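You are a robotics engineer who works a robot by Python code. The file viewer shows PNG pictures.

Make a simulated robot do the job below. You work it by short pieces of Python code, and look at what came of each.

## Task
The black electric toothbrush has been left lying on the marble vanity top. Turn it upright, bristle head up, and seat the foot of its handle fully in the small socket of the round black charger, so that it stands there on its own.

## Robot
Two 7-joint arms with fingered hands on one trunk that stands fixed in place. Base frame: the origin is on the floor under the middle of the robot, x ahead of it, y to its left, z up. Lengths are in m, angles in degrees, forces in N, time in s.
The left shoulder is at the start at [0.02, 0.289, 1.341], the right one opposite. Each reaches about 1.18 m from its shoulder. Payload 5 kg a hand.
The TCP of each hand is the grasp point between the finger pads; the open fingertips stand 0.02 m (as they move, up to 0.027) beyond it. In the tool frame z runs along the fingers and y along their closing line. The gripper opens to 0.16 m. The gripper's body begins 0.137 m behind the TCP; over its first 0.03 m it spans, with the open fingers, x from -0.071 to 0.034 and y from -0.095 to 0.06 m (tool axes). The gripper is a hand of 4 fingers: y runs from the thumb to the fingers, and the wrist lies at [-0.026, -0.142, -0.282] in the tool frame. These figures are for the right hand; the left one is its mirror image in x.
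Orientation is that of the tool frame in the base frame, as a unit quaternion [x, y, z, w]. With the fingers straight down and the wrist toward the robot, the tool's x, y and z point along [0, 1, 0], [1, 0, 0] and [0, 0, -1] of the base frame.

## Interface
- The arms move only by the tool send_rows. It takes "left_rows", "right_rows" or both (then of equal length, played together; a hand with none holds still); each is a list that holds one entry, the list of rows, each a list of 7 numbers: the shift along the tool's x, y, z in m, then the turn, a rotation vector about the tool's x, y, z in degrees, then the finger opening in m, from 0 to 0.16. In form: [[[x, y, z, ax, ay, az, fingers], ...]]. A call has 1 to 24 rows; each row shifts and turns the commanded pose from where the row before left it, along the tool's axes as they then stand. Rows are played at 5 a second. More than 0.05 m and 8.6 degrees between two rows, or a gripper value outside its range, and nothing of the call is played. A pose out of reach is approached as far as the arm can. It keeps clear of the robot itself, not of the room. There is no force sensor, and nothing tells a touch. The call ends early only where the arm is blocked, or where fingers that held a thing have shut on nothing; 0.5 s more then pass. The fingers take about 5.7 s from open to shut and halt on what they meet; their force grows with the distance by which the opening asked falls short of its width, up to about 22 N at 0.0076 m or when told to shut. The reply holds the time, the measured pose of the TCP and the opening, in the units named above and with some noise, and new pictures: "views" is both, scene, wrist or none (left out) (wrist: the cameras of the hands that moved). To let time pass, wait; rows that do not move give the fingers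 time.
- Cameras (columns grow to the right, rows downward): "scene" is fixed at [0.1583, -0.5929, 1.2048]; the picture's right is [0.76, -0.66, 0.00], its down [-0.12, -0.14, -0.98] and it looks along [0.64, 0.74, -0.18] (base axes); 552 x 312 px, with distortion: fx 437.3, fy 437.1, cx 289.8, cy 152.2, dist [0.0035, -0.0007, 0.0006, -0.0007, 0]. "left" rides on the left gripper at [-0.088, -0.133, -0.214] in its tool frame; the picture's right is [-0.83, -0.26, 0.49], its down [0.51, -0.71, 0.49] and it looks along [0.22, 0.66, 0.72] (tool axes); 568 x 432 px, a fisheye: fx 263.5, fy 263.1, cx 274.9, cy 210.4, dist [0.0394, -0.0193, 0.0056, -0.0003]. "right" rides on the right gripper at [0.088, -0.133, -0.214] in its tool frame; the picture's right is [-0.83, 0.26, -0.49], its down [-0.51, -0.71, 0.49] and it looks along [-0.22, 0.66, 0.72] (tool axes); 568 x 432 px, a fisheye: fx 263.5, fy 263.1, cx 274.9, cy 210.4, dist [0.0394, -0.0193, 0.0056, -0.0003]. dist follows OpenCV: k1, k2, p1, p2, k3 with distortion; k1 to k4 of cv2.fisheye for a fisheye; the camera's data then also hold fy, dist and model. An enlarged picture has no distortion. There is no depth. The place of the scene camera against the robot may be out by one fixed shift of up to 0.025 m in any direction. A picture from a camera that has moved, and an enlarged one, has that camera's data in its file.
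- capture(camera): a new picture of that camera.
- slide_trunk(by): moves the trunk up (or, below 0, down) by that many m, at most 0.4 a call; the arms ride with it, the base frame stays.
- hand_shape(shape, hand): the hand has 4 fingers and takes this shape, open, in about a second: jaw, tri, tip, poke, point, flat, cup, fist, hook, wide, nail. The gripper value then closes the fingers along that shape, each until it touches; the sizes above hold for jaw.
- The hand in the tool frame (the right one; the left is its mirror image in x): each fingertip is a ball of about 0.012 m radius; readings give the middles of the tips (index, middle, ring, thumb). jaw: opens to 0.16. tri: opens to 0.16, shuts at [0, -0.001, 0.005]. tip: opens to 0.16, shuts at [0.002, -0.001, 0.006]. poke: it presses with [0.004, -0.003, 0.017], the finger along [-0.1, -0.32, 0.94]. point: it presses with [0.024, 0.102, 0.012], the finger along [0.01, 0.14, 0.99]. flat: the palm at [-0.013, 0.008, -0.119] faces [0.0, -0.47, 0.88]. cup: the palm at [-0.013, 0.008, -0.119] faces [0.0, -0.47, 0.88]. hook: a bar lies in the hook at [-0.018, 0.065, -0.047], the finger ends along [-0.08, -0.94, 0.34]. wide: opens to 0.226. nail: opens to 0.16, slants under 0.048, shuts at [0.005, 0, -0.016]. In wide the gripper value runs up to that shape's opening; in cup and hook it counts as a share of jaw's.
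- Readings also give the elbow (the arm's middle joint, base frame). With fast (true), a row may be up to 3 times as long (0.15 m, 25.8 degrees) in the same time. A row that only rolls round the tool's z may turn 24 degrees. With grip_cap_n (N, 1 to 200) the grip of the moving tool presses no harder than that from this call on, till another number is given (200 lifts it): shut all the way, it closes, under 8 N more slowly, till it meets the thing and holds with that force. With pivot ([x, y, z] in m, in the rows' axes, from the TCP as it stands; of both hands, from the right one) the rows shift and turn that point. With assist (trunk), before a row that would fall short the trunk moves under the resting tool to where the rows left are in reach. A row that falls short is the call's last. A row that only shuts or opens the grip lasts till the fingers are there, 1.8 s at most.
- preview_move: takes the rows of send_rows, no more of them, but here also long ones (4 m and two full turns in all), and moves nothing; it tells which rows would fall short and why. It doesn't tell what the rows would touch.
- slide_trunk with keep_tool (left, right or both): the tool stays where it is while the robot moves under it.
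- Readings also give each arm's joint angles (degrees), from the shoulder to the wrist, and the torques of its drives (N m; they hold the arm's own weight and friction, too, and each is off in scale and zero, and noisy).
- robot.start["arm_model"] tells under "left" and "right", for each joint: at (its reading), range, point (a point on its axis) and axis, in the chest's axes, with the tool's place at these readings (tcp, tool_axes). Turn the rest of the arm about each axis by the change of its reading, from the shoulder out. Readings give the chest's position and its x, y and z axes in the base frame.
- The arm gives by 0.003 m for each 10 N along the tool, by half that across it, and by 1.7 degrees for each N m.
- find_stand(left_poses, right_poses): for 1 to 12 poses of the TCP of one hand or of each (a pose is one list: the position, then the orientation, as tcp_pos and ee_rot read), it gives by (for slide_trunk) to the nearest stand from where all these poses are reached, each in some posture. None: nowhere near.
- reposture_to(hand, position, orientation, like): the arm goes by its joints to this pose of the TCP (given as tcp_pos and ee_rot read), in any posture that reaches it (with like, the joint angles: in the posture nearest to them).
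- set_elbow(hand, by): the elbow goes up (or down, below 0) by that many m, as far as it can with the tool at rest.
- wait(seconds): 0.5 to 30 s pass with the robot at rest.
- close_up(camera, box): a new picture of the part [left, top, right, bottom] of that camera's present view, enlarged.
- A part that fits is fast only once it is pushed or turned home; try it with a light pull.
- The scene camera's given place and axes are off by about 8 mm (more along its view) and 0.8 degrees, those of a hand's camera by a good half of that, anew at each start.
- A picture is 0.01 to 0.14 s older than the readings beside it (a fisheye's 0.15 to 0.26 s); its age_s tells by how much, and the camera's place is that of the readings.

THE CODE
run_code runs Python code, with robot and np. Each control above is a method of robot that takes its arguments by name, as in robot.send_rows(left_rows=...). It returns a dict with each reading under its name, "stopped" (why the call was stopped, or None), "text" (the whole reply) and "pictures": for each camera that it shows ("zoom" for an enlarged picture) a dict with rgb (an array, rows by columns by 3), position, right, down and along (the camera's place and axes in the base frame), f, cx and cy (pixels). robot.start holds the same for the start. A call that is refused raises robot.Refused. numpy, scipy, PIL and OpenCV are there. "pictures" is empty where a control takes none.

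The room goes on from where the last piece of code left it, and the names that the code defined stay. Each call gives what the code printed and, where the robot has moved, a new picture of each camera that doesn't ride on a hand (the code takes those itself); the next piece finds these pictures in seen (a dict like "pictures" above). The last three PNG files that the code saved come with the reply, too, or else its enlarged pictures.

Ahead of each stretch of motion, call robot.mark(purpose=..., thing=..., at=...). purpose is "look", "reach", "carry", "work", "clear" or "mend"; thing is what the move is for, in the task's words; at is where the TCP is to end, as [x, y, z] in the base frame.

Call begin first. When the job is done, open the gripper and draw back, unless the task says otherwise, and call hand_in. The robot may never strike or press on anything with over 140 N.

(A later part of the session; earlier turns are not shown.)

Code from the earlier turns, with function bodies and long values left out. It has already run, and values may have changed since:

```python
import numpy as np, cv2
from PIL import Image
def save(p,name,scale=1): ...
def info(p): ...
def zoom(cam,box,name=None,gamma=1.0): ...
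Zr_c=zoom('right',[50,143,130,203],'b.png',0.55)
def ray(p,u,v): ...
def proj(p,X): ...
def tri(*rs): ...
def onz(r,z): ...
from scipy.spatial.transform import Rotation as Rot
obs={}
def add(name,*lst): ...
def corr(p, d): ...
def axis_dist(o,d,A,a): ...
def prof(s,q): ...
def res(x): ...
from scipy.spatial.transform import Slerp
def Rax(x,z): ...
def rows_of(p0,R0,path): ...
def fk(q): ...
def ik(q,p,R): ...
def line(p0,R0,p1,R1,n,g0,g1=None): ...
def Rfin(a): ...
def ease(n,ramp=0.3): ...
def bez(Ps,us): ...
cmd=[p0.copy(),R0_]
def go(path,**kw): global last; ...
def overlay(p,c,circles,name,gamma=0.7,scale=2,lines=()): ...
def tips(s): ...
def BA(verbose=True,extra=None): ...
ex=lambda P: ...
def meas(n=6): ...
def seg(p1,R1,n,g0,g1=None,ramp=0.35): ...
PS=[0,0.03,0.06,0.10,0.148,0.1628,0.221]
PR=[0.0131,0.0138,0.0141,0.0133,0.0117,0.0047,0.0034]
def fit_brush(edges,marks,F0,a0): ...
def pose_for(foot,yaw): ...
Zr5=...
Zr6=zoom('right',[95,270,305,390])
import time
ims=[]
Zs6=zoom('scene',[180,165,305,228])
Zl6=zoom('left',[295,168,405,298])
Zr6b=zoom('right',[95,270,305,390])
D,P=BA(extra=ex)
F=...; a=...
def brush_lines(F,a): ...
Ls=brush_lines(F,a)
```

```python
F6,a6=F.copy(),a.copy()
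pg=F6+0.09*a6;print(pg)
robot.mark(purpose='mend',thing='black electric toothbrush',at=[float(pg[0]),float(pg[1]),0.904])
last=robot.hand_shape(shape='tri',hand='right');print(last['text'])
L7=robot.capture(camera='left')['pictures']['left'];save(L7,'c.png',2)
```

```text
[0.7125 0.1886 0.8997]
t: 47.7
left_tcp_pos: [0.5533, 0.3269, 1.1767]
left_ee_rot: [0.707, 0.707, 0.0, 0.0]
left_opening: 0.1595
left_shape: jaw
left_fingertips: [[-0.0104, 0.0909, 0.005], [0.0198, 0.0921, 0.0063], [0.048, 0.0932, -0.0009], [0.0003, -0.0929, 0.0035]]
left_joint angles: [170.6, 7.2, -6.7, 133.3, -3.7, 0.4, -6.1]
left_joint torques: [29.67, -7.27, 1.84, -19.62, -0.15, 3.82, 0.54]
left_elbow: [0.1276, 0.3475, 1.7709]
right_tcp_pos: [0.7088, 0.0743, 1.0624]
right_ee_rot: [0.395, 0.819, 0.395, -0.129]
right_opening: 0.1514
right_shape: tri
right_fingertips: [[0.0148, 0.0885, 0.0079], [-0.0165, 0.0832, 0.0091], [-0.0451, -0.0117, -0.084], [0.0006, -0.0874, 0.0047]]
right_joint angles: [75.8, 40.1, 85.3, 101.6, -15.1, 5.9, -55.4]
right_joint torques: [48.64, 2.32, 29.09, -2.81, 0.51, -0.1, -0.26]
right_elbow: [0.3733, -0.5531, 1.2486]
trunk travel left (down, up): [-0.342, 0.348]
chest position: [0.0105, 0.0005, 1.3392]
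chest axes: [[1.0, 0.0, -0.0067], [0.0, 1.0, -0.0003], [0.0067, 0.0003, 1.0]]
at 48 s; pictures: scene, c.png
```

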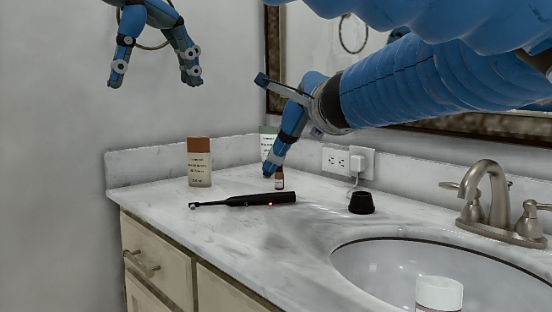

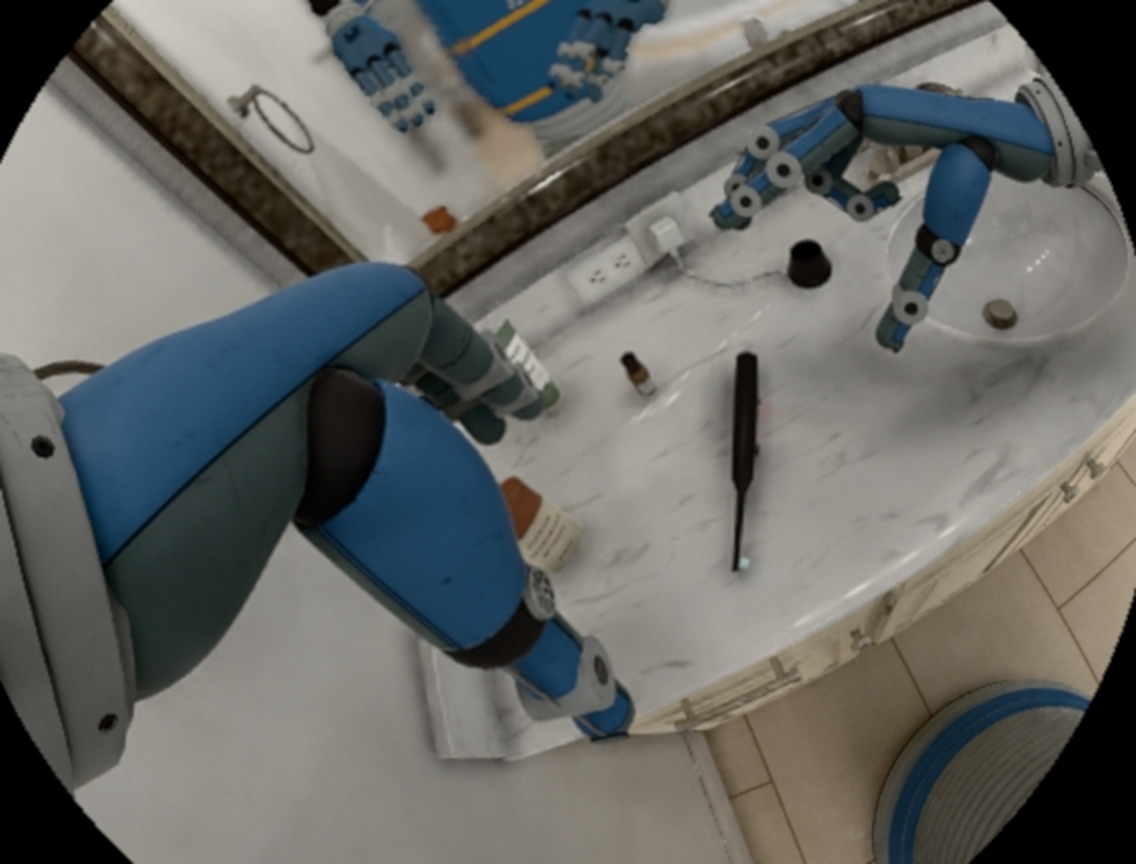

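```python
cmd[0]=(np.array(last['right_tcp_pos'])+cmd[0])/2;cmd[1]=Rot.from_quat(last['right_ee_rot'])
Rg2=Rax([a6[0],a6[1],0],[0,0,-1])
p1=np.array([pg[0]-0.0003,pg[1]-0.0005,0.945])
us=ease(20,0.3);ps=bez([cmd[0],cmd[0]+[0,0.05,0.0],p1+[0,0,0.08],p1],us)
sl=Slerp([0,1],Rot.concatenate([cmd[1],Rg2]))
path=[(p,sl(min(1,u/0.9)),max(0.05,0.155-0.105*(i+1)/18)) for i,(p,u) in enumerate(zip(ps,us))]
print('bottle clearance',min(np.linalg.norm(p+R.apply([-0.017,g/2+0.012+dy,dz])-P['captop']) for p,R,g in path for dy,dz in((0,0.006),(0.035,-0.05))))
pv=robot.preview_move(right_rows=[rows_of(cmd[0],cmd[1],path)]);print(pv['text'])
if pv['text'].startswith('every row'):
    go(path);st8=last
    Zs8=zoom('scene',[200,150,310,222]);Zr8=zoom('right',[150,170,330,350]);Zl8=zoom('left',[305,168,435,298])
    cs_=[(t,0.012) for t in tips(last)]
    overlay(Zs8,'s',cs_,'a.png',lines=Ls);overlay(Zr8,'r',cs_,'b.png',lines=Ls);overlay(Zl8,'l',cs_,'c.png',lines=Ls)
```

```text
bottle clearance 0.08561672717855644
every row is in reach
right fingertips at the last pose, as now bent (base frame): [[0.745, 0.271, 0.938], [0.773, 0.259, 0.939], [0.744, 0.156, 1.031], [0.663, 0.109, 0.942]]
stopped None
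t 54.7
right_tcp_pos [0.7116, 0.1883, 0.9457]
right_ee_rot [0.272, 0.962, -0.003, 0.0]
right_opening 0.0488
right_shape tri
right_fingertips [[0.0154, 0.0373, 0.0069], [-0.0156, 0.0373, 0.0051], [-0.0452, -0.0104, -0.0872], [0.0, -0.0394, 0.0043]]
right_joint angles [115.3, -13.0, 30.3, 74.9, 2.0, -11.4, -41.5]
right_joint torques [52.48, 11.98, 12.16, -24.07, 1.66, 2.37, -0.26]
right_elbow [0.4241, -0.1723, 1.4981]
chest position [0.0105, 0.0039, 1.3394]
err [-0.0006  0.0002  0.0007] [-0.3309  0.0936  0.0004]
at 55 s; pictures: scene, a.png, b.png, c.png
```

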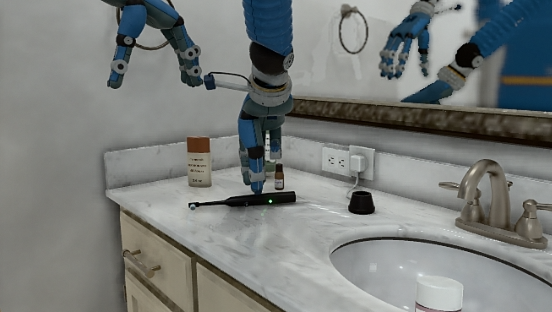

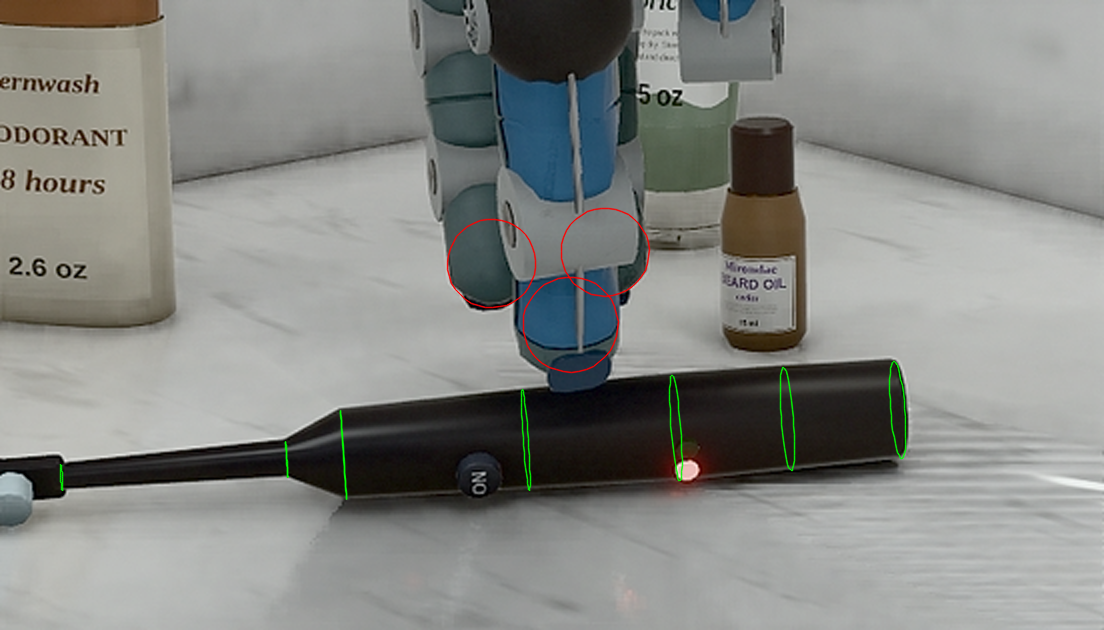

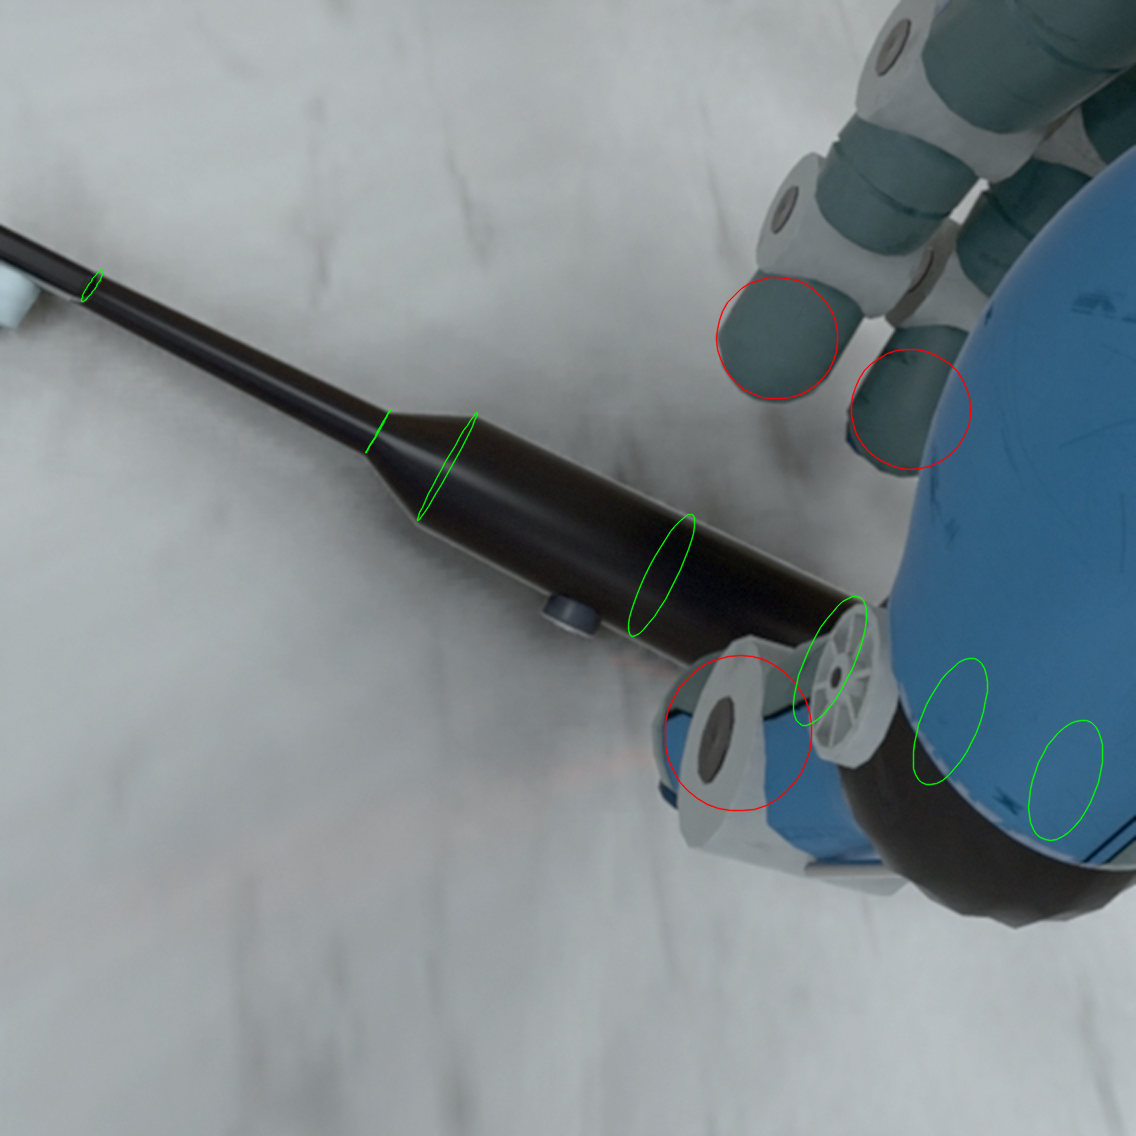

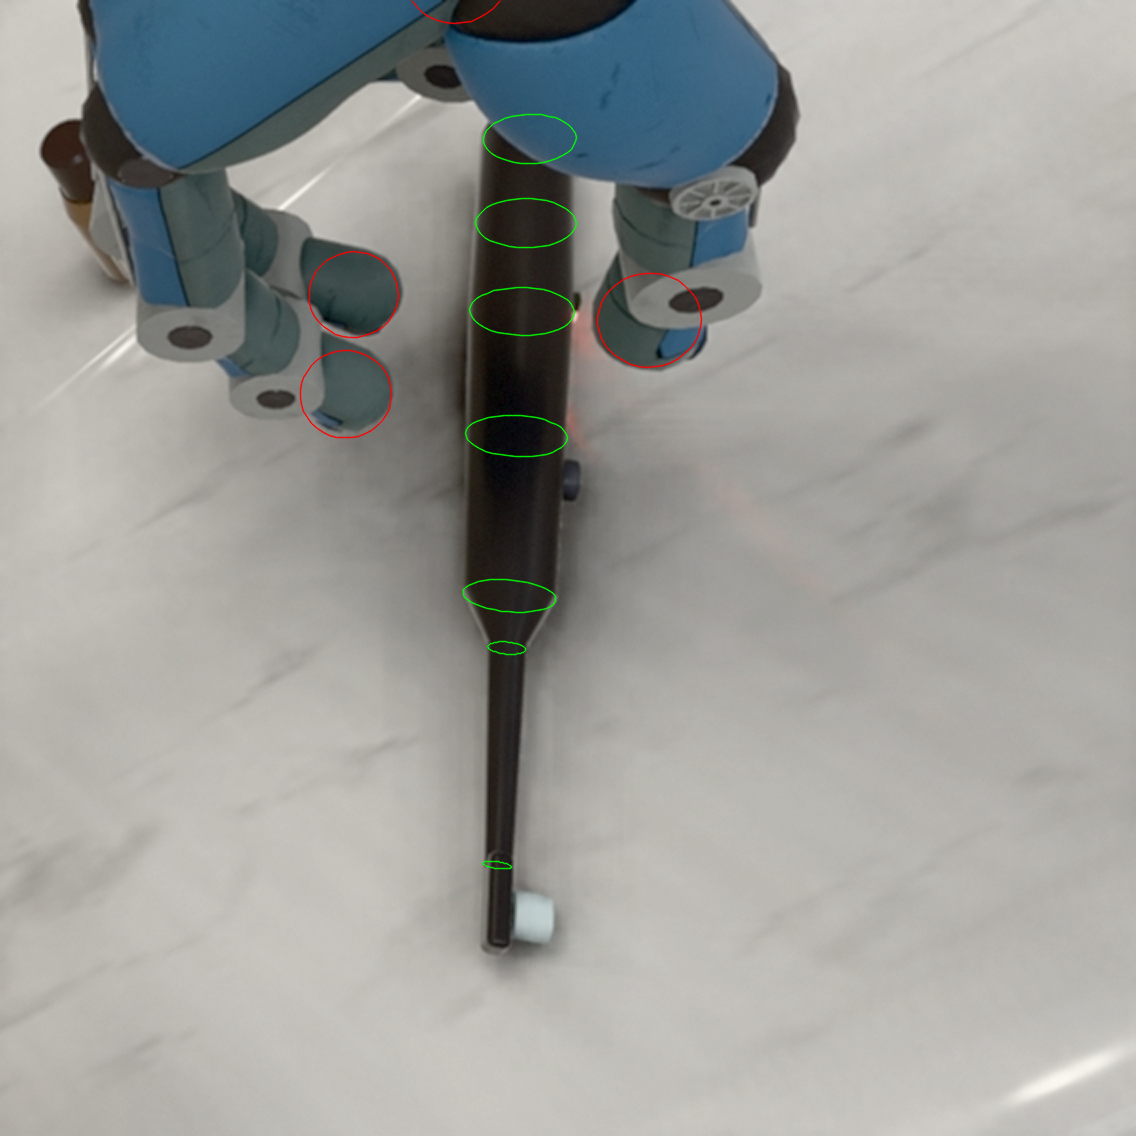

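```python
yv=Rg2.apply([0,1,0])
p2=np.array([cmd[0][0],cmd[0][1],0.9035])+0.0015*yv
go(seg(p2,Rg2,7,0.05,0.036,ramp=0.5));st9=last
Zs9=zoom('scene',[220,170,300,222]);Zr9=zoom('right',[150,170,330,350]);Zl9=zoom('left',[305,168,435,298])
cs_=[(t,0.012) for t in tips(last)];print(tips(last))
overlay(Zs9,'s',cs_,'a.png');overlay(Zr9,'r',cs_,'b.png',lines=Ls);overlay(Zl9,'l',cs_,'c.png',lines=Ls)
```

```text
stopped None
t 57.7
right_tcp_pos [0.7137, 0.1895, 0.9058]
right_ee_rot [0.272, 0.962, -0.003, 0.0]
right_opening 0.0369
right_shape tri
right_fingertips [[0.0157, 0.0301, 0.0062], [-0.0154, 0.0307, 0.0058], [-0.0453, -0.0108, -0.0857], [0.0002, -0.0305, 0.004]]
right_joint angles [110.9, -13.5, 29.6, 72.4, 1.1, -9.9, -42.3]
right_joint torques [50.17, 10.29, 10.75, -21.63, 1.37, 1.63, -0.41]
right_elbow [0.4318, -0.1691, 1.4662]
chest position [0.0103, 0.004, 1.3395]
err [0.0007 0.0001 0.0023] [-0.3309  0.0936  0.0004]
[[0.7161 0.2233 0.8994]
 [0.7429 0.2076 0.8998]
 [0.7468 0.1571 0.9916]
 [0.6976 0.1636 0.902 ]]
at 58 s; pictures: scene, a.png, b.png, c.png
```

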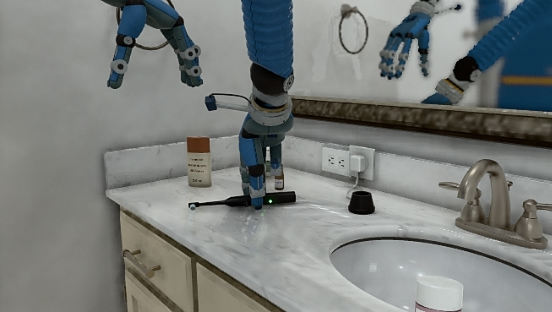

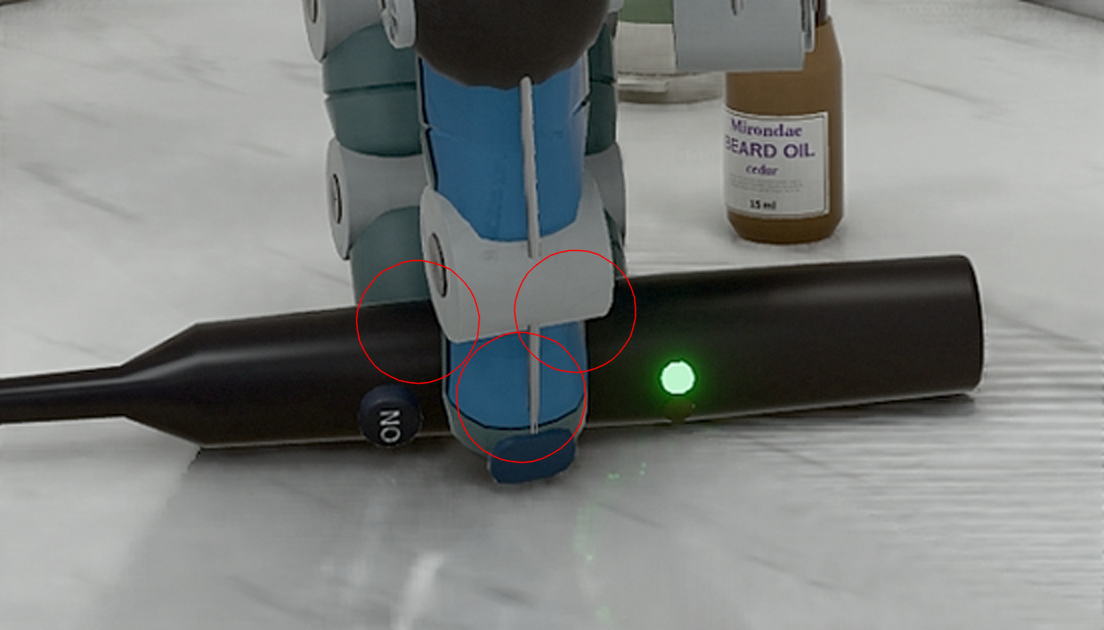

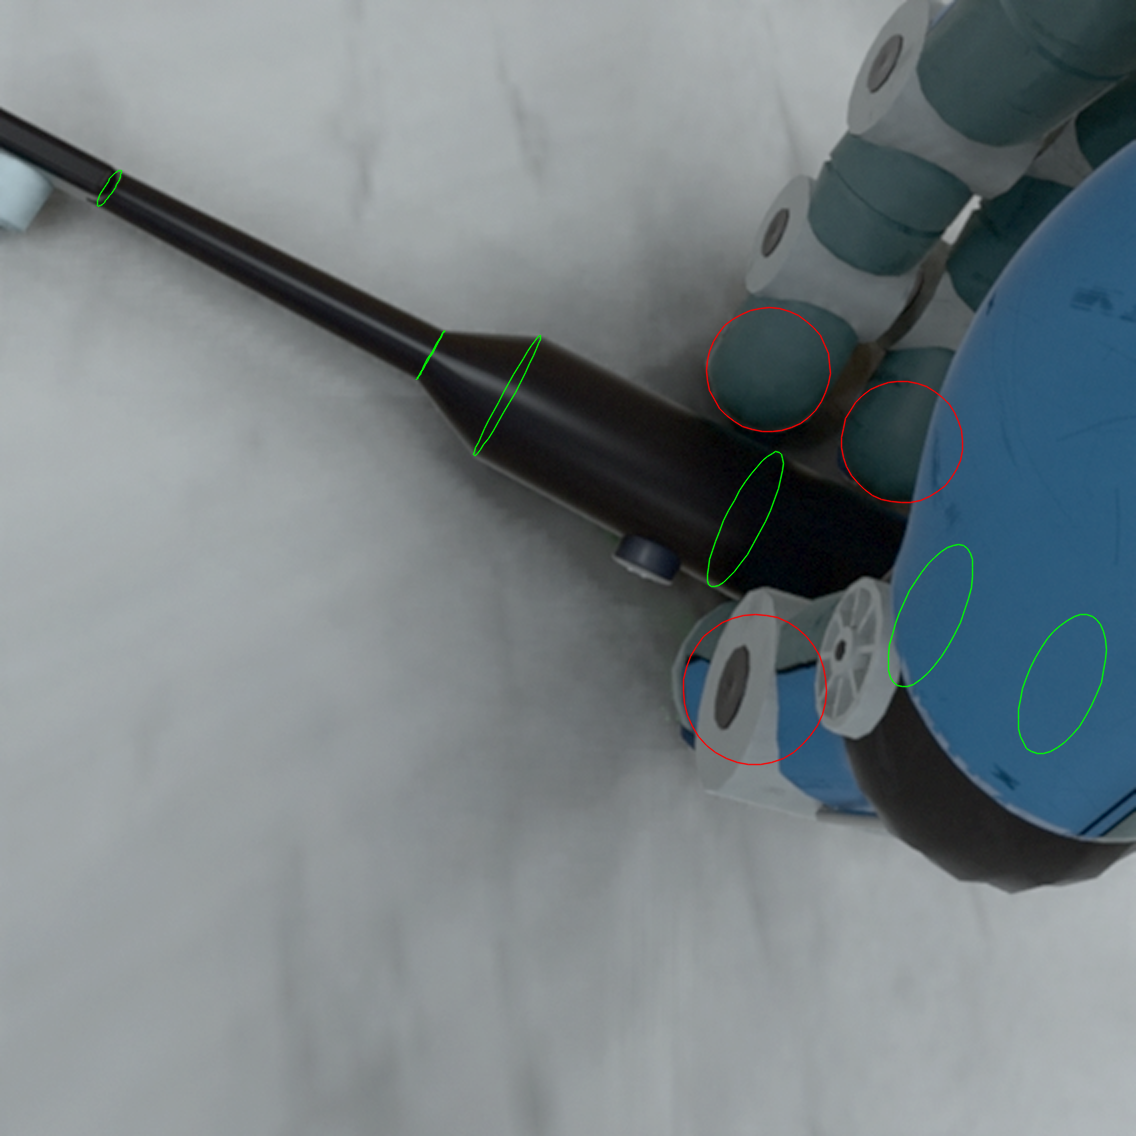

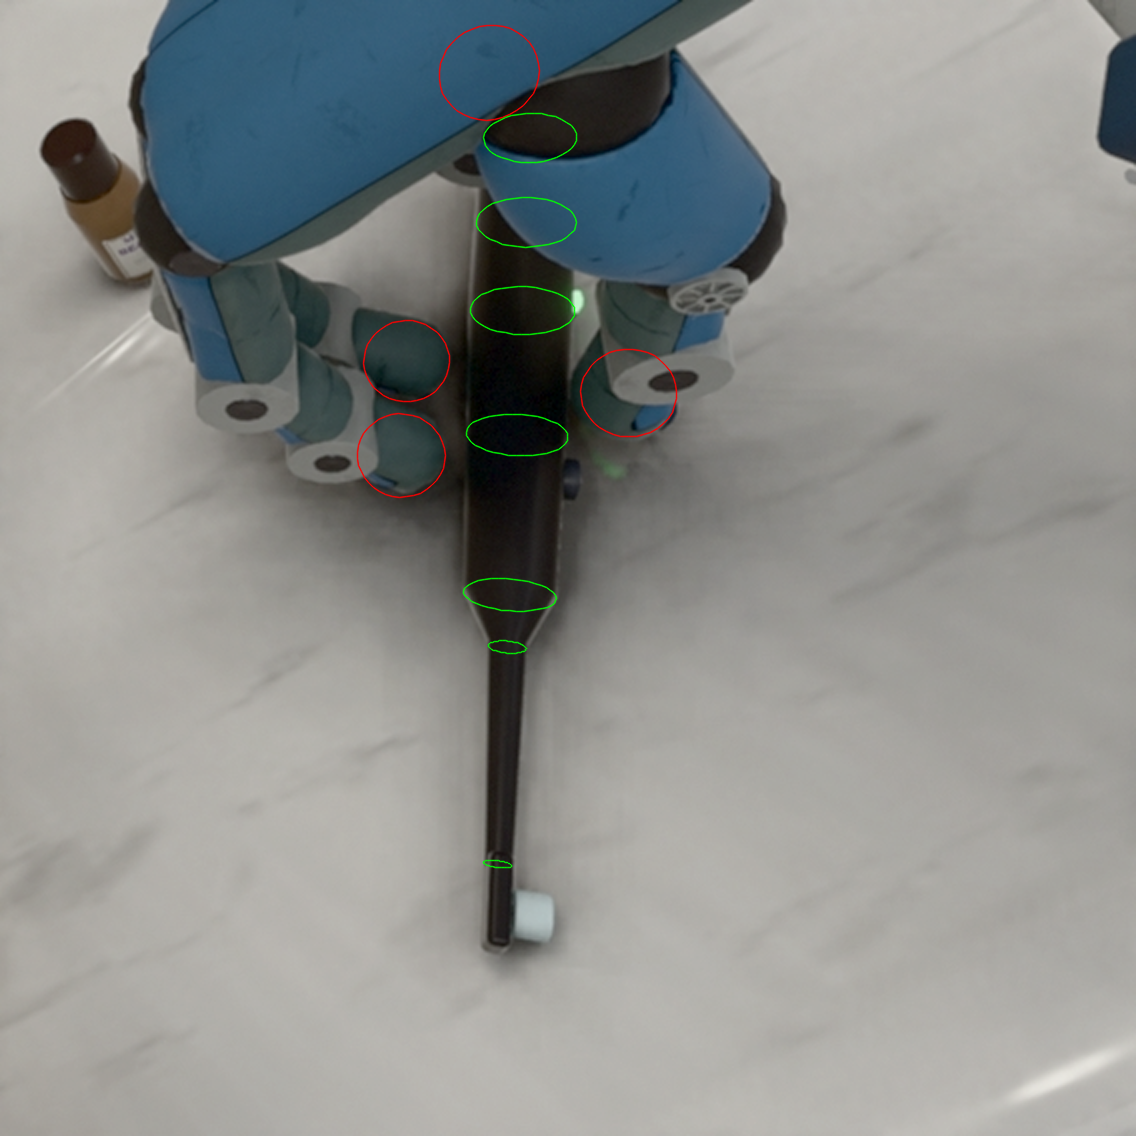

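```python
go([(cmd[0].copy(),Rg2,0.0),(cmd[0].copy(),Rg2,0.0)],grip_cap_n=12)
Zr10=zoom('right',[130,130,330,330]);overlay(Zr10,'r',[],'a.png')
if 0.02<last['right_opening']<0.03:
    go(seg(cmd[0]+[0,0,0.02],Rg2,5,0.0));st11=last
    Zr11=zoom('right',[130,130,330,330]);overlay(Zr11,'r',[],'b.png')
    Zs11=zoom('scene',[180,160,305,223]);overlay(Zs11,'s',[],'c.png')
```

```text
stopped None
t 59.6
right_tcp_pos [0.7134, 0.1882, 0.9063]
right_ee_rot [0.273, 0.962, -0.003, 0.0]
right_opening 0.0195
right_shape tri
right_fingertips [[0.0157, 0.0201, 0.0071], [-0.016, 0.0219, 0.0061], [-0.0455, -0.0092, -0.0993], [0.0004, -0.0268, 0.005]]
right_joint angles [111.0, -13.6, 29.5, 72.4, 1.1, -10.1, -42.2]
right_joint torques [48.35, 9.84, 11.16, -22.33, 1.4, 2.16, -0.27]
right_elbow [0.4358, -0.1675, 1.468]
chest position [0.0088, 0.0045, 1.3391]
err [ 0.0004 -0.0012  0.0028] [-0.3308  0.0935 -0.1099]
at 60 s; pictures: scene, a.png
```

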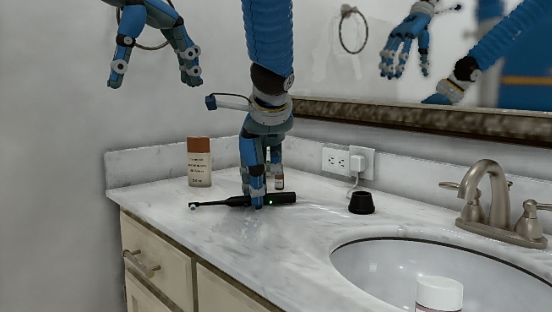

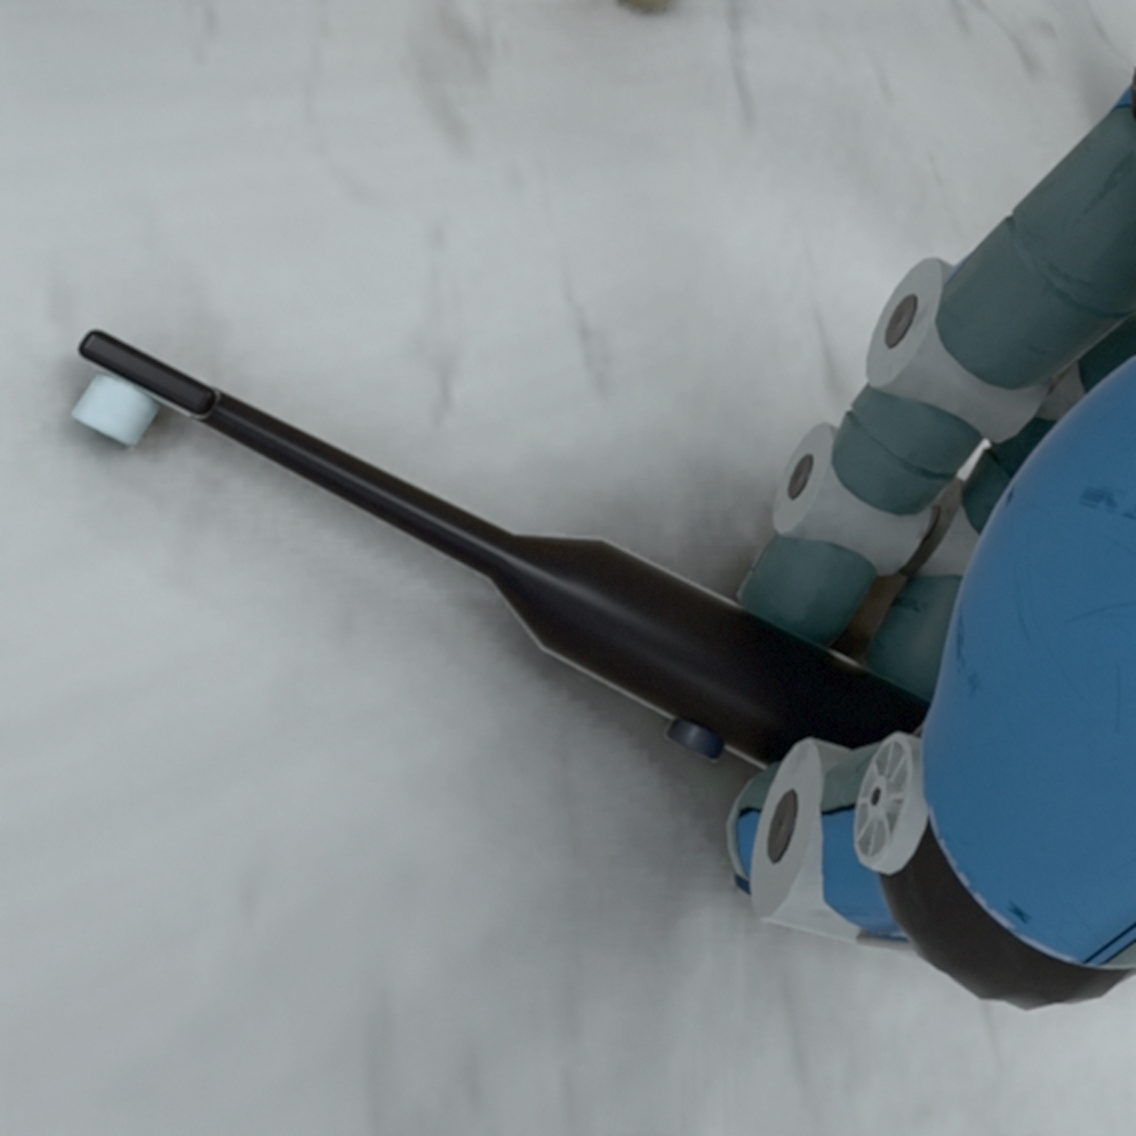

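```python
go(seg(cmd[0]+[0,0,0.022],Rg2,5,0.0));st11=last
Zr11=zoom('right',[130,130,330,330]);overlay(Zr11,'r',[],'a.png')
Zs11=zoom('scene',[180,160,305,223]);overlay(Zs11,'s',[],'c.png')
Zl11=zoom('left',[305,168,435,298])
r=robot.wait(seconds=3);print(r['right_opening'],r['right_fingertips'],r['right_tcp_pos'])
Zr12=zoom('right',[130,130,330,330]);overlay(Zr12,'r',[],'b.png')
```

```text
stopped None
t 61.1
right_tcp_pos [0.7136, 0.1909, 0.925]
right_ee_rot [0.272, 0.962, -0.003, 0.0]
right_opening 0.0194
right_shape tri
right_fingertips [[0.0163, 0.0205, 0.0071], [-0.016, 0.0219, 0.0061], [-0.0451, -0.0067, -0.1029], [0.0003, -0.0257, 0.0054]]
right_joint angles [113.1, -13.3, 30.0, 73.8, 1.3, -10.5, -41.7]
right_joint torques [54.11, 10.97, 12.88, -25.21, 1.73, 2.24, -0.09]
right_elbow [0.4295, -0.1715, 1.4814]
chest position [0.0105, 0.0026, 1.3401]
err [ 0.0006  0.0015 -0.0005] [-0.3309  0.0936  0.0004]
0.0194 [[0.0163, 0.0205, 0.0071], [-0.016, 0.0219, 0.0061], [-0.0451, -0.0067, -0.1029], [0.0003, -0.0257, 0.0054]] [0.7135, 0.191, 0.925]
at 64 s; pictures: scene, a.png, c.png, b.png
```

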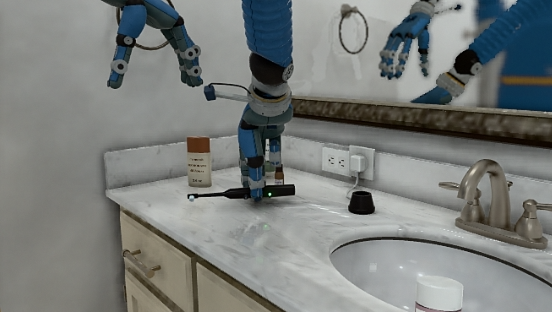

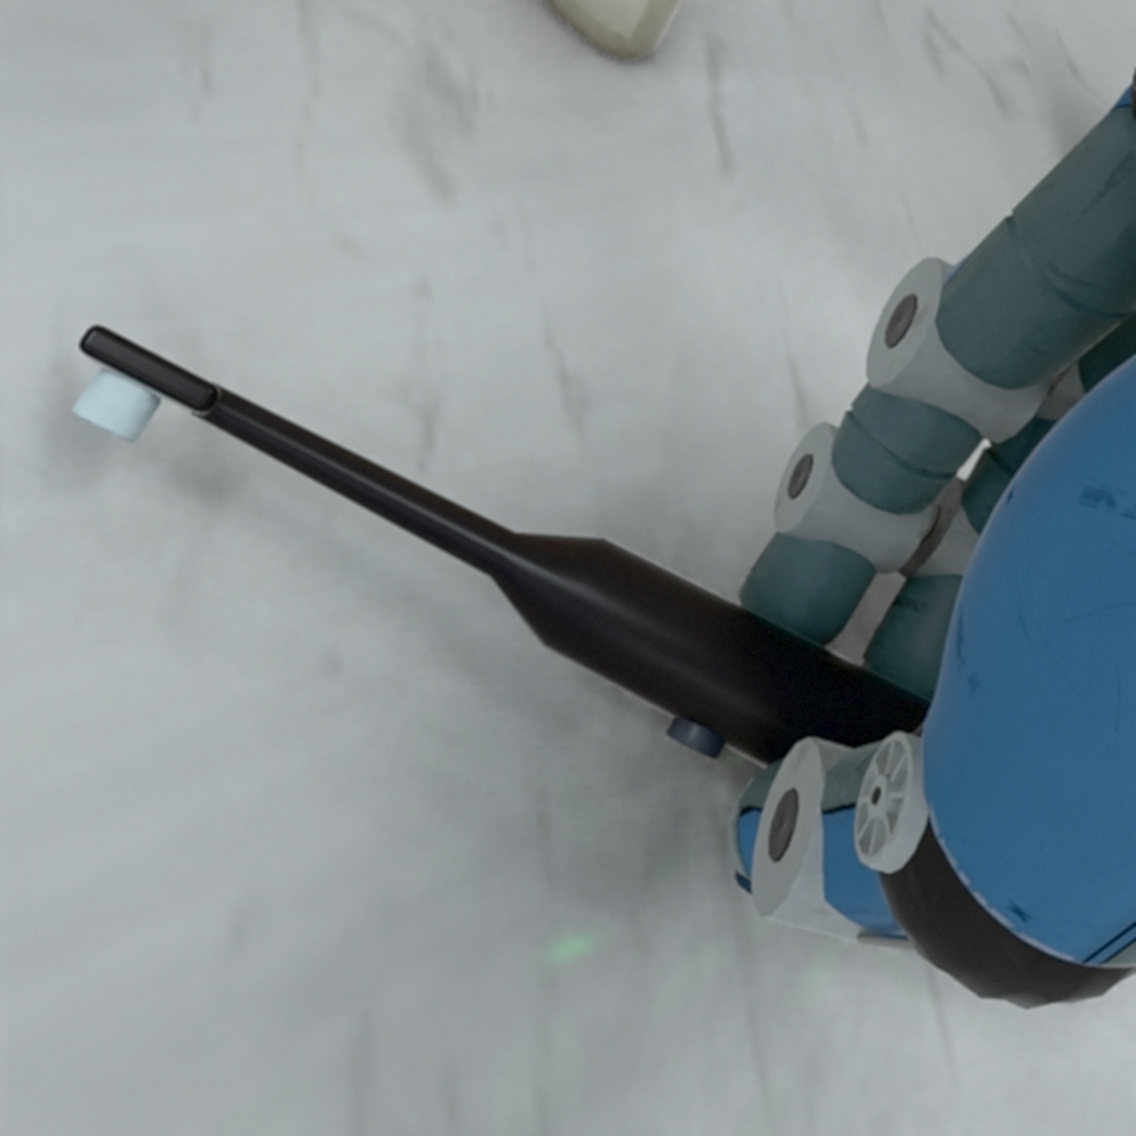

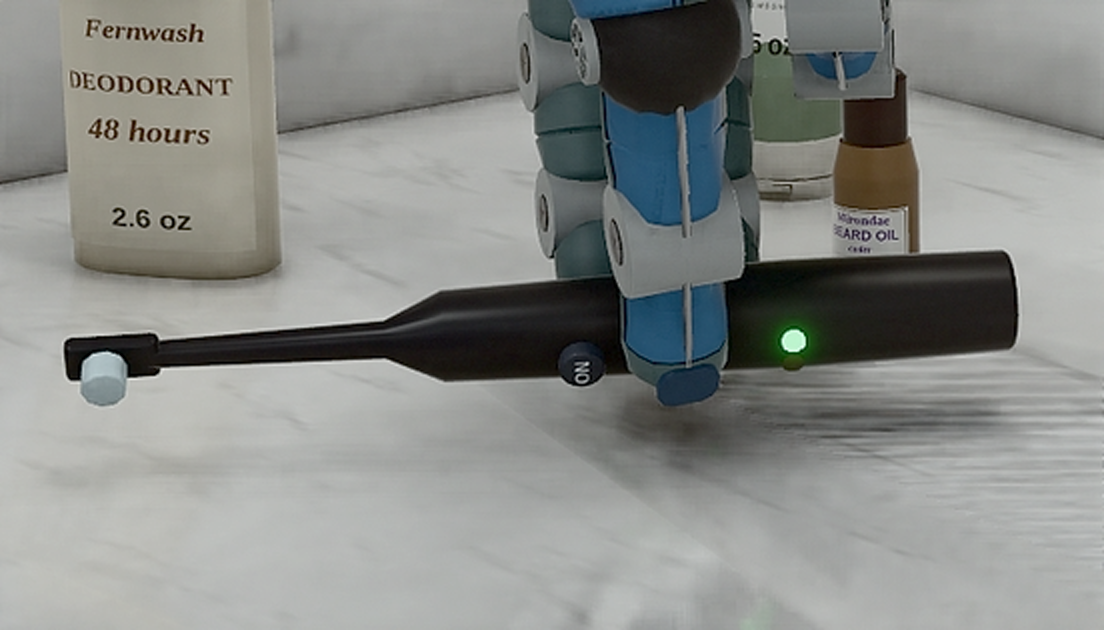

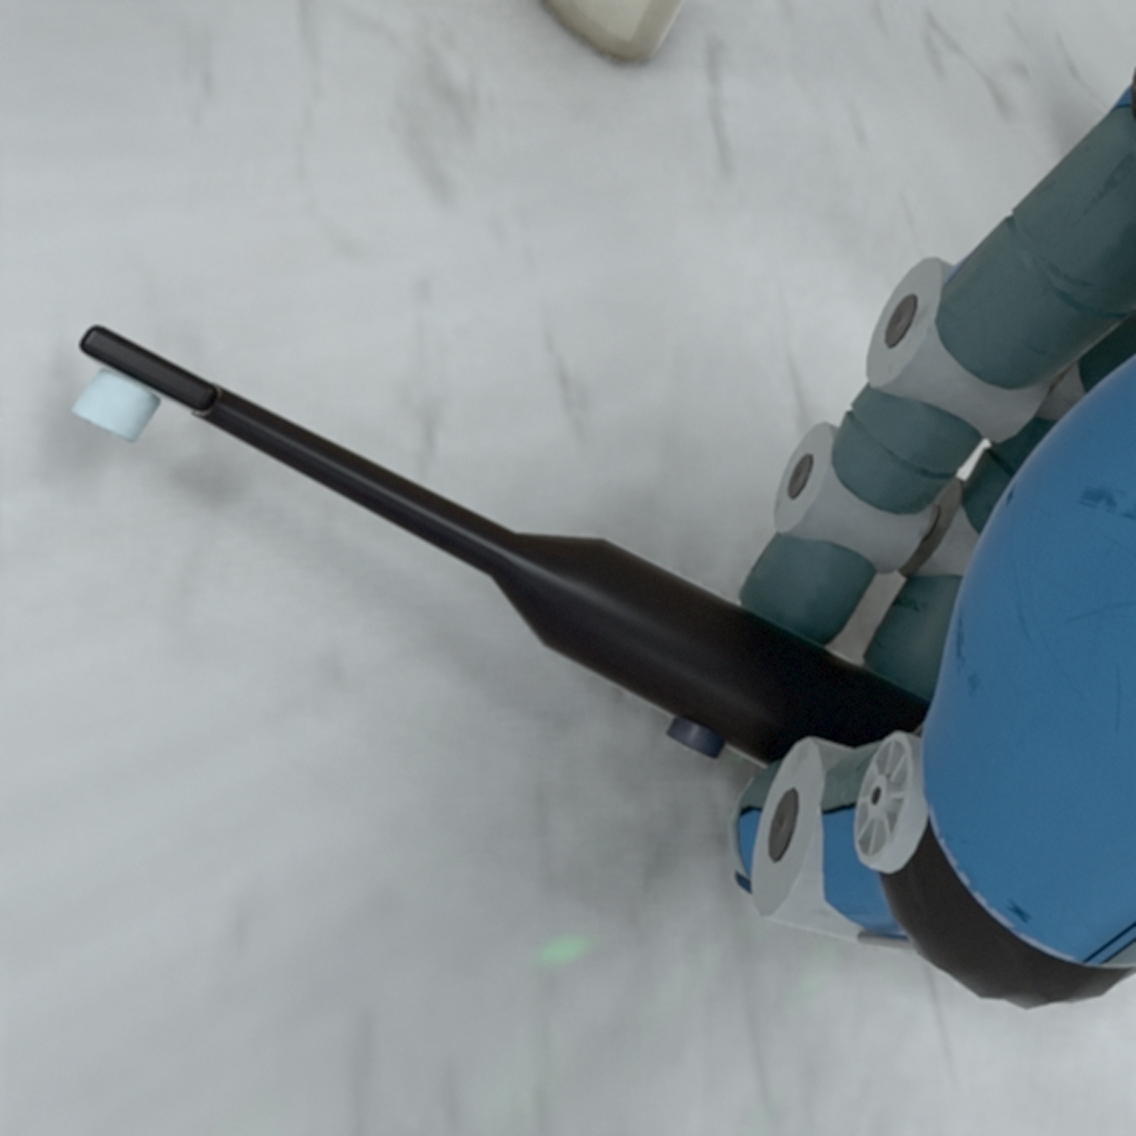

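```python
overlay(Zl11,'l',[],'a.png')
F,a=fit_brush([('s',Zs11,2,[(1004,250),(780,261),(560,279),(441,291),(1011,347),(740,370),(444,380),(165,341),(165,365)]),
 ('r',Zr11,2,[(604,539),(735,602),(546,644),(660,710),(225,392),(210,416)])],
 [('s',Zs11,2,1007.5,298.5,0),('s',Zs11,2,442.5,335.5,0.148),('s',Zs11,2,385,339,0.1628),('r',Zr11,2,575,591.5,0.148),('r',Zr11,2,503,553.5,0.1628)],F6+[0,0,0.02],a6)
pt=np.array([0.7134,0.190,0.9255]);Rt=Rot.from_quat(last['right_ee_rot'])
Ft=Rt.inv().apply(F-pt);at=Rt.inv().apply(a);print(F,a,'tool',Ft,at,'at grip',Ft+at*(-Ft[0]))
overlay(Zl11,'l',[],'a.png',lines=brush_lines(F,a))
cmd[0]=pt.copy();cmd[1]=Rt
def plan(yaw,n=40):
    pe,Re=pose_for(P['socket']+[0,0,0.015],yaw)
    fe=P['socket']+[0,0,0.015]
    us=ease(n,0.2);fs=bez([F,F+[-0.04,-0.06,0.02],fe+[-0.13,0.04,0.015],fe],us)
    sl=Slerp([0,1],Rot.concatenate([cmd[1],Re]))
    return [(f-sl(min(1,u)).apply(Ft),sl(min(1,u)),0.0) for f,u in zip(fs,us)]
for yaw in (20,35,50):
    path=plan(yaw);q=np.array(last['right_joint angles'])
    for i,(p,R,g) in enumerate(path+[(path[-1][0]-[0,0,0.045],path[-1][1],0)]):
        q=ik(q,p,R);t,_,pp,axs=fk(q)
        if i%5==0: print(i,np.round(q),'elb',pp[3],'wr',pp[5],'foot',p+R.apply(Ft),'head',p+R.apply(Ft+0.245*at))
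    rows=np.array(rows_of(cmd[0],cmd[1],path));print(np.linalg.norm(rows[:,:3],axis=1).max(),np.linalg.norm(rows[:,3:6],axis=1).max())
```

```text
rms mm 0.79 max 3.02
[0.7829 0.1342 0.9229] [-0.8294  0.5579 -0.0298] tool [-0.0884 -0.0112  0.0028] [0.9988 0.0412 0.028 ] at grip [-0.0001 -0.0075  0.0052]
0 [112. -14.  30.  71.   1. -12. -42.] elb [ 0.4309 -0.1668  1.4716] wr [0.6609 0.0552 1.208 ] foot [0.7826 0.1337 0.9231] head [0.58   0.2713 0.9163]
5 [111.  -7.  34.  79.   2.  -1. -42.] elb [ 0.441  -0.2151  1.4754] wr [0.6381 0.0211 1.1979] foot [0.7748 0.1218 0.9271] head [0.5896 0.2819 0.937 ]
10 [105.   8.  45.  93.  -1.  21. -41.] elb [ 0.4564 -0.3283  1.4339] wr [ 0.5858 -0.0383  1.1678] foot [0.7608 0.0954 0.9361] head [0.6183 0.2871 0.9905]
15 [ 94.  20.  56. 101. -12.  40. -34.] elb [ 0.4495 -0.415   1.3539] wr [ 0.5389 -0.0788  1.1289] foot [0.7568 0.0655 0.9449] head [0.6611 0.264  1.0519]
20 [ 83.  25.  64. 102. -22.  55. -23.] elb [ 0.4333 -0.4485  1.2761] wr [ 0.5154 -0.0904  1.0845] foot [0.774  0.0398 0.9491] head [0.7215 0.2184 1.1083]
25 [ 73.  24.  71.  98. -29.  69. -11.] elb [ 0.4211 -0.4385  1.2101] wr [ 0.5098 -0.0705  1.0416] foot [0.801  0.023  0.9488] head [0.7817 0.1578 1.1524]
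30 [ 66.  19.  78.  91. -31.  81.   1.] elb [ 0.4113 -0.4014  1.1549] wr [ 0.5193 -0.0289  1.0091] foot [0.8303 0.0106 0.9466] head [0.8296 0.0842 1.1803]
35 [ 60.  13.  84.  81. -31.  89.  11.] elb [ 0.4027 -0.3535  1.1181] wr [0.5408 0.0168 0.9935] foot [0.8562 0.0017 0.9439] head [0.8575 0.0153 1.1886]
40 [ 57.   9.  85.  73. -33.  89.  18.] elb [ 0.3909 -0.3272  1.0935] wr [0.5472 0.0274 0.9469] foot [ 0.862  -0.0001  0.8983] head [ 0.862  -0.0001  1.1433]
0.010860055292577558 4.398974544494865
0 [112. -14.  30.  71.   1. -12. -42.] elb [ 0.4309 -0.1669  1.4715] wr [0.6612 0.0551 1.2081] foot [0.7826 0.1337 0.9231] head [0.5799 0.2712 0.9165]
5 [111.  -7.  34.  78.   2.  -3. -42.] elb [ 0.4418 -0.2167  1.4737] wr [0.6443 0.0201 1.2006] foot [0.7748 0.1218 0.9271] head [0.5875 0.2792 0.9398]
10 [105.   9.  46.  91.  -1.  14. -42.] elb [ 0.4559 -0.3351  1.4331] wr [ 0.6038 -0.0456  1.1761] foot [0.7608 0.0954 0.9361] head [0.6116 0.28   0.9965]
15 [ 93.  23.  59.  99. -10.  28. -38.] elb [ 0.4429 -0.436   1.3478] wr [ 0.5658 -0.0979  1.1423] foot [0.7568 0.0655 0.9449] head [0.6501 0.2546 1.0583]
20 [ 80.  30.  71. 101. -22.  39. -27.] elb [ 0.4143 -0.4846  1.2594] wr [ 0.5461 -0.1254  1.1005] foot [0.774  0.0398 0.9491] head [0.7082 0.2092 1.1133]
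25 [ 69.  31.  80.  98. -32.  49. -14.] elb [ 0.3913 -0.4875  1.1889] wr [ 0.5381 -0.1233  1.0567] foot [0.801  0.023  0.9488] head [0.7692 0.1511 1.1552]
30 [ 60.  27.  87.  93. -38.  60.  -1.] elb [ 0.3771 -0.4621  1.134 ] wr [ 0.5386 -0.0983  1.019 ] foot [0.8303 0.0106 0.9466] head [0.8213 0.0811 1.1811]
35 [ 55.  22.  93.  87. -40.  68.  10.] elb [ 0.3694 -0.4241  1.096 ] wr [ 0.5476 -0.0638  0.9957] foot [0.8562 0.0017 0.9439] head [0.8558 0.0149 1.1886]
40 [ 52.  19.  93.  80. -44.  69.  16.] elb [ 0.3605 -0.4007  1.0728] wr [ 0.5508 -0.0549  0.9469] foot [ 0.862  -0.0001  0.8983] head [ 0.862  -0.0001  1.1433]
0.010760465871872727 4.1040190834941335
0 [111. -14.  30.  71.   1. -12. -42.] elb [ 0.431  -0.1669  1.4714] wr [0.6614 0.0551 1.2082] foot [0.7826 0.1337 0.9231] head [0.5798 0.2711 0.9165]
5 [111.  -7.  35.  77.   2.  -5. -43.] elb [ 0.4424 -0.2174  1.4721] wr [0.6503 0.0195 1.2031] foot [0.7748 0.1218 0.9271] head [0.5854 0.2765 0.9421]
10 [105.   9.  46.  88.   1.   8. -44.] elb [ 0.4556 -0.3365  1.434 ] wr [ 0.6218 -0.0509  1.1839] foot [0.7608 0.0954 0.9361] head [0.6051 0.2728 1.0015]
15 [ 93.  24.  61.  96.  -6.  17. -42.] elb [ 0.4398 -0.4448  1.3485] wr [ 0.5943 -0.1129  1.1545] foot [0.7568 0.0655 0.9449] head [0.6398 0.245  1.0637]
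20 [ 77.  33.  78.  97. -17.  22. -35.] elb [ 0.4012 -0.5035  1.2458] wr [ 0.5818 -0.1543  1.115 ] foot [0.774  0.0398 0.9491] head [0.6959 0.1997 1.1174]
25 [ 61.  34.  95.  95. -30.  26. -23.] elb [ 0.3592 -0.5122  1.1527] wr [ 0.576  -0.1688  1.0703] foot [0.801  0.023  0.9488] head [0.7577 0.1439 1.1574]
30 [ 48.  31. 108.  92. -42.  32.  -9.] elb [ 0.3243 -0.4881  1.08  ] wr [ 0.5732 -0.161   1.028 ] foot [0.8303 0.0106 0.9466] head [0.8138 0.0775 1.1817]
35 [ 41.  25. 116.  87. -50.  37.   3.] elb [ 0.3041 -0.4513  1.0356] wr [ 0.5746 -0.1398  0.9976] foot [0.8562 0.0017 0.9439] head [0.8542 0.0143 1.1886]
40 [ 37.  22. 118.  81. -59.  37.  12.] elb [ 0.2907 -0.4272  1.0124] wr [ 0.5756 -0.1336  0.9469] foot [ 0.862  -0.0001  0.8983] head [ 0.862  -0.0001  1.1433]
0.010669683621898938 3.824789206987321
at 64 s; pictures: a.png
```

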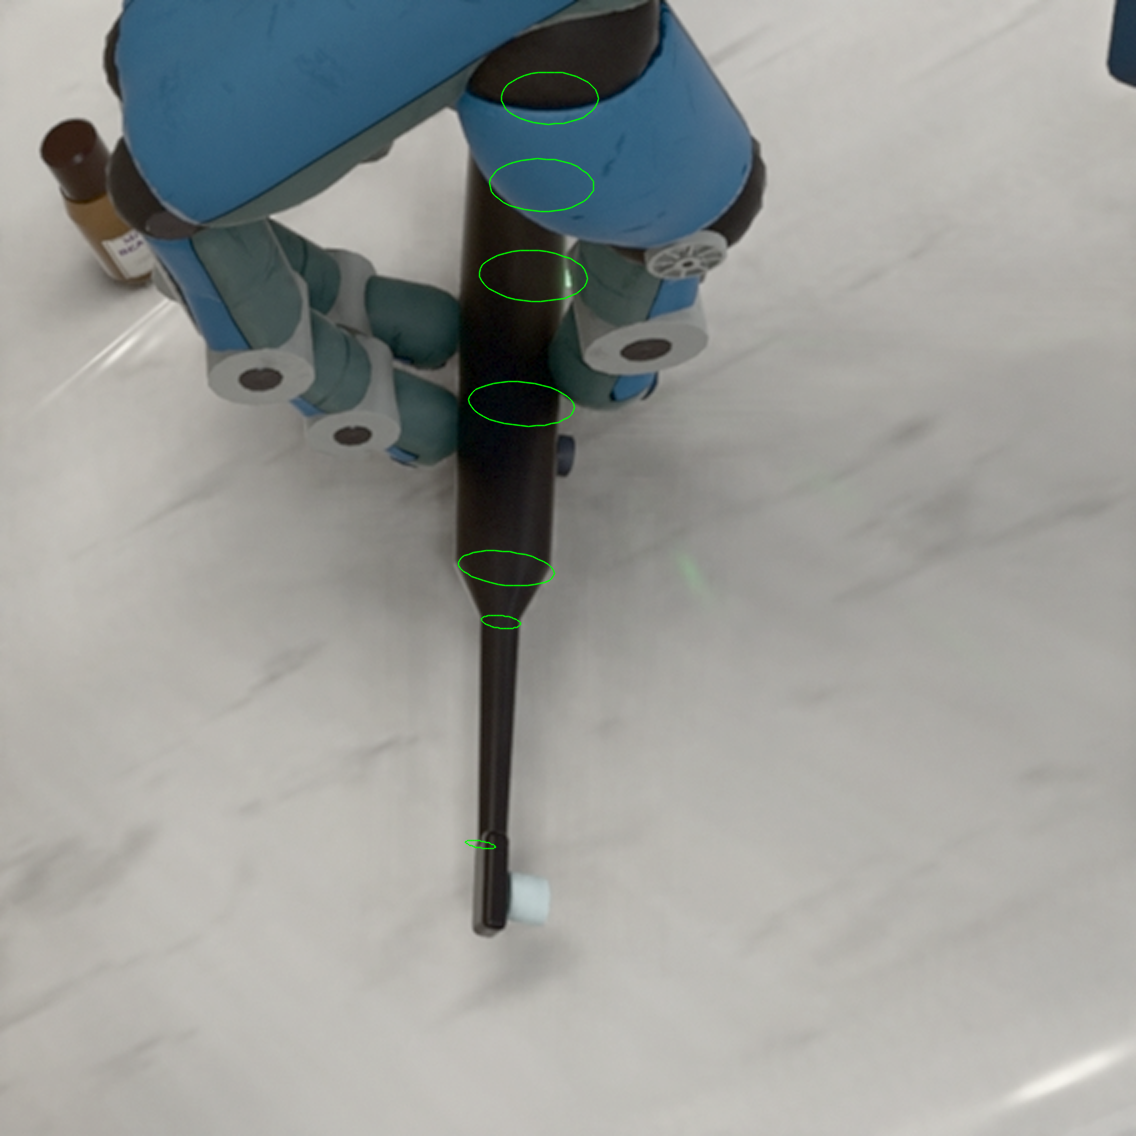

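```python
F,a=fit_brush([('s',Zs11,2,[(1004,250),(780,261),(560,279),(441,291),(1011,347),(740,370),(444,380),(165,341),(165,365)]),
 ('r',Zr11,2,[(604,539),(735,602),(546,644),(660,710),(225,392),(210,416)]),
 ('l',Zl11,2,[(469,160),(461,280),(456,562),(552,566),(554,500),(479,820),(507,820)])],
 [('s',Zs11,2,1007.5,298.5,0),('s',Zs11,2,442.5,335.5,0.148),('s',Zs11,2,385,339,0.1628),('r',Zr11,2,575,591.5,0.148),('r',Zr11,2,503,553.5,0.1628),('l',Zl11,2,504,564,0.148),('l',Zl11,2,501,619,0.1628)],F6+[0,0,0.02],a6)
Ft=Rt.inv().apply(F-pt);at=Rt.inv().apply(a);print(F,a,'tool',Ft,at,'at grip',Ft+at*(-Ft[0]))
overlay(Zl11,'l',[],'a.png',lines=brush_lines(F,a));overlay(Zs11,'s',[],'b.png',lines=brush_lines(F,a))
g=cv2.GaussianBlur(Zr_c['rgb'][215:325,240:400].astype(np.float32).mean(2),(0,0),2.5)
Image.fromarray(np.clip(g*40,0,255).astype(np.uint8)).resize((800,550),Image.BICUBIC).save('c.png')
```

```text
rms mm 0.44 max 1.17
[0.7875 0.1407 0.9207] [-0.8578  0.5137 -0.0155] tool [-0.089  -0.0032  0.005 ] [ 0.9998 -0.0114  0.014 ] at grip [-0.     -0.0042  0.0063]
at 64 s; pictures: a.png, b.png, c.png
```

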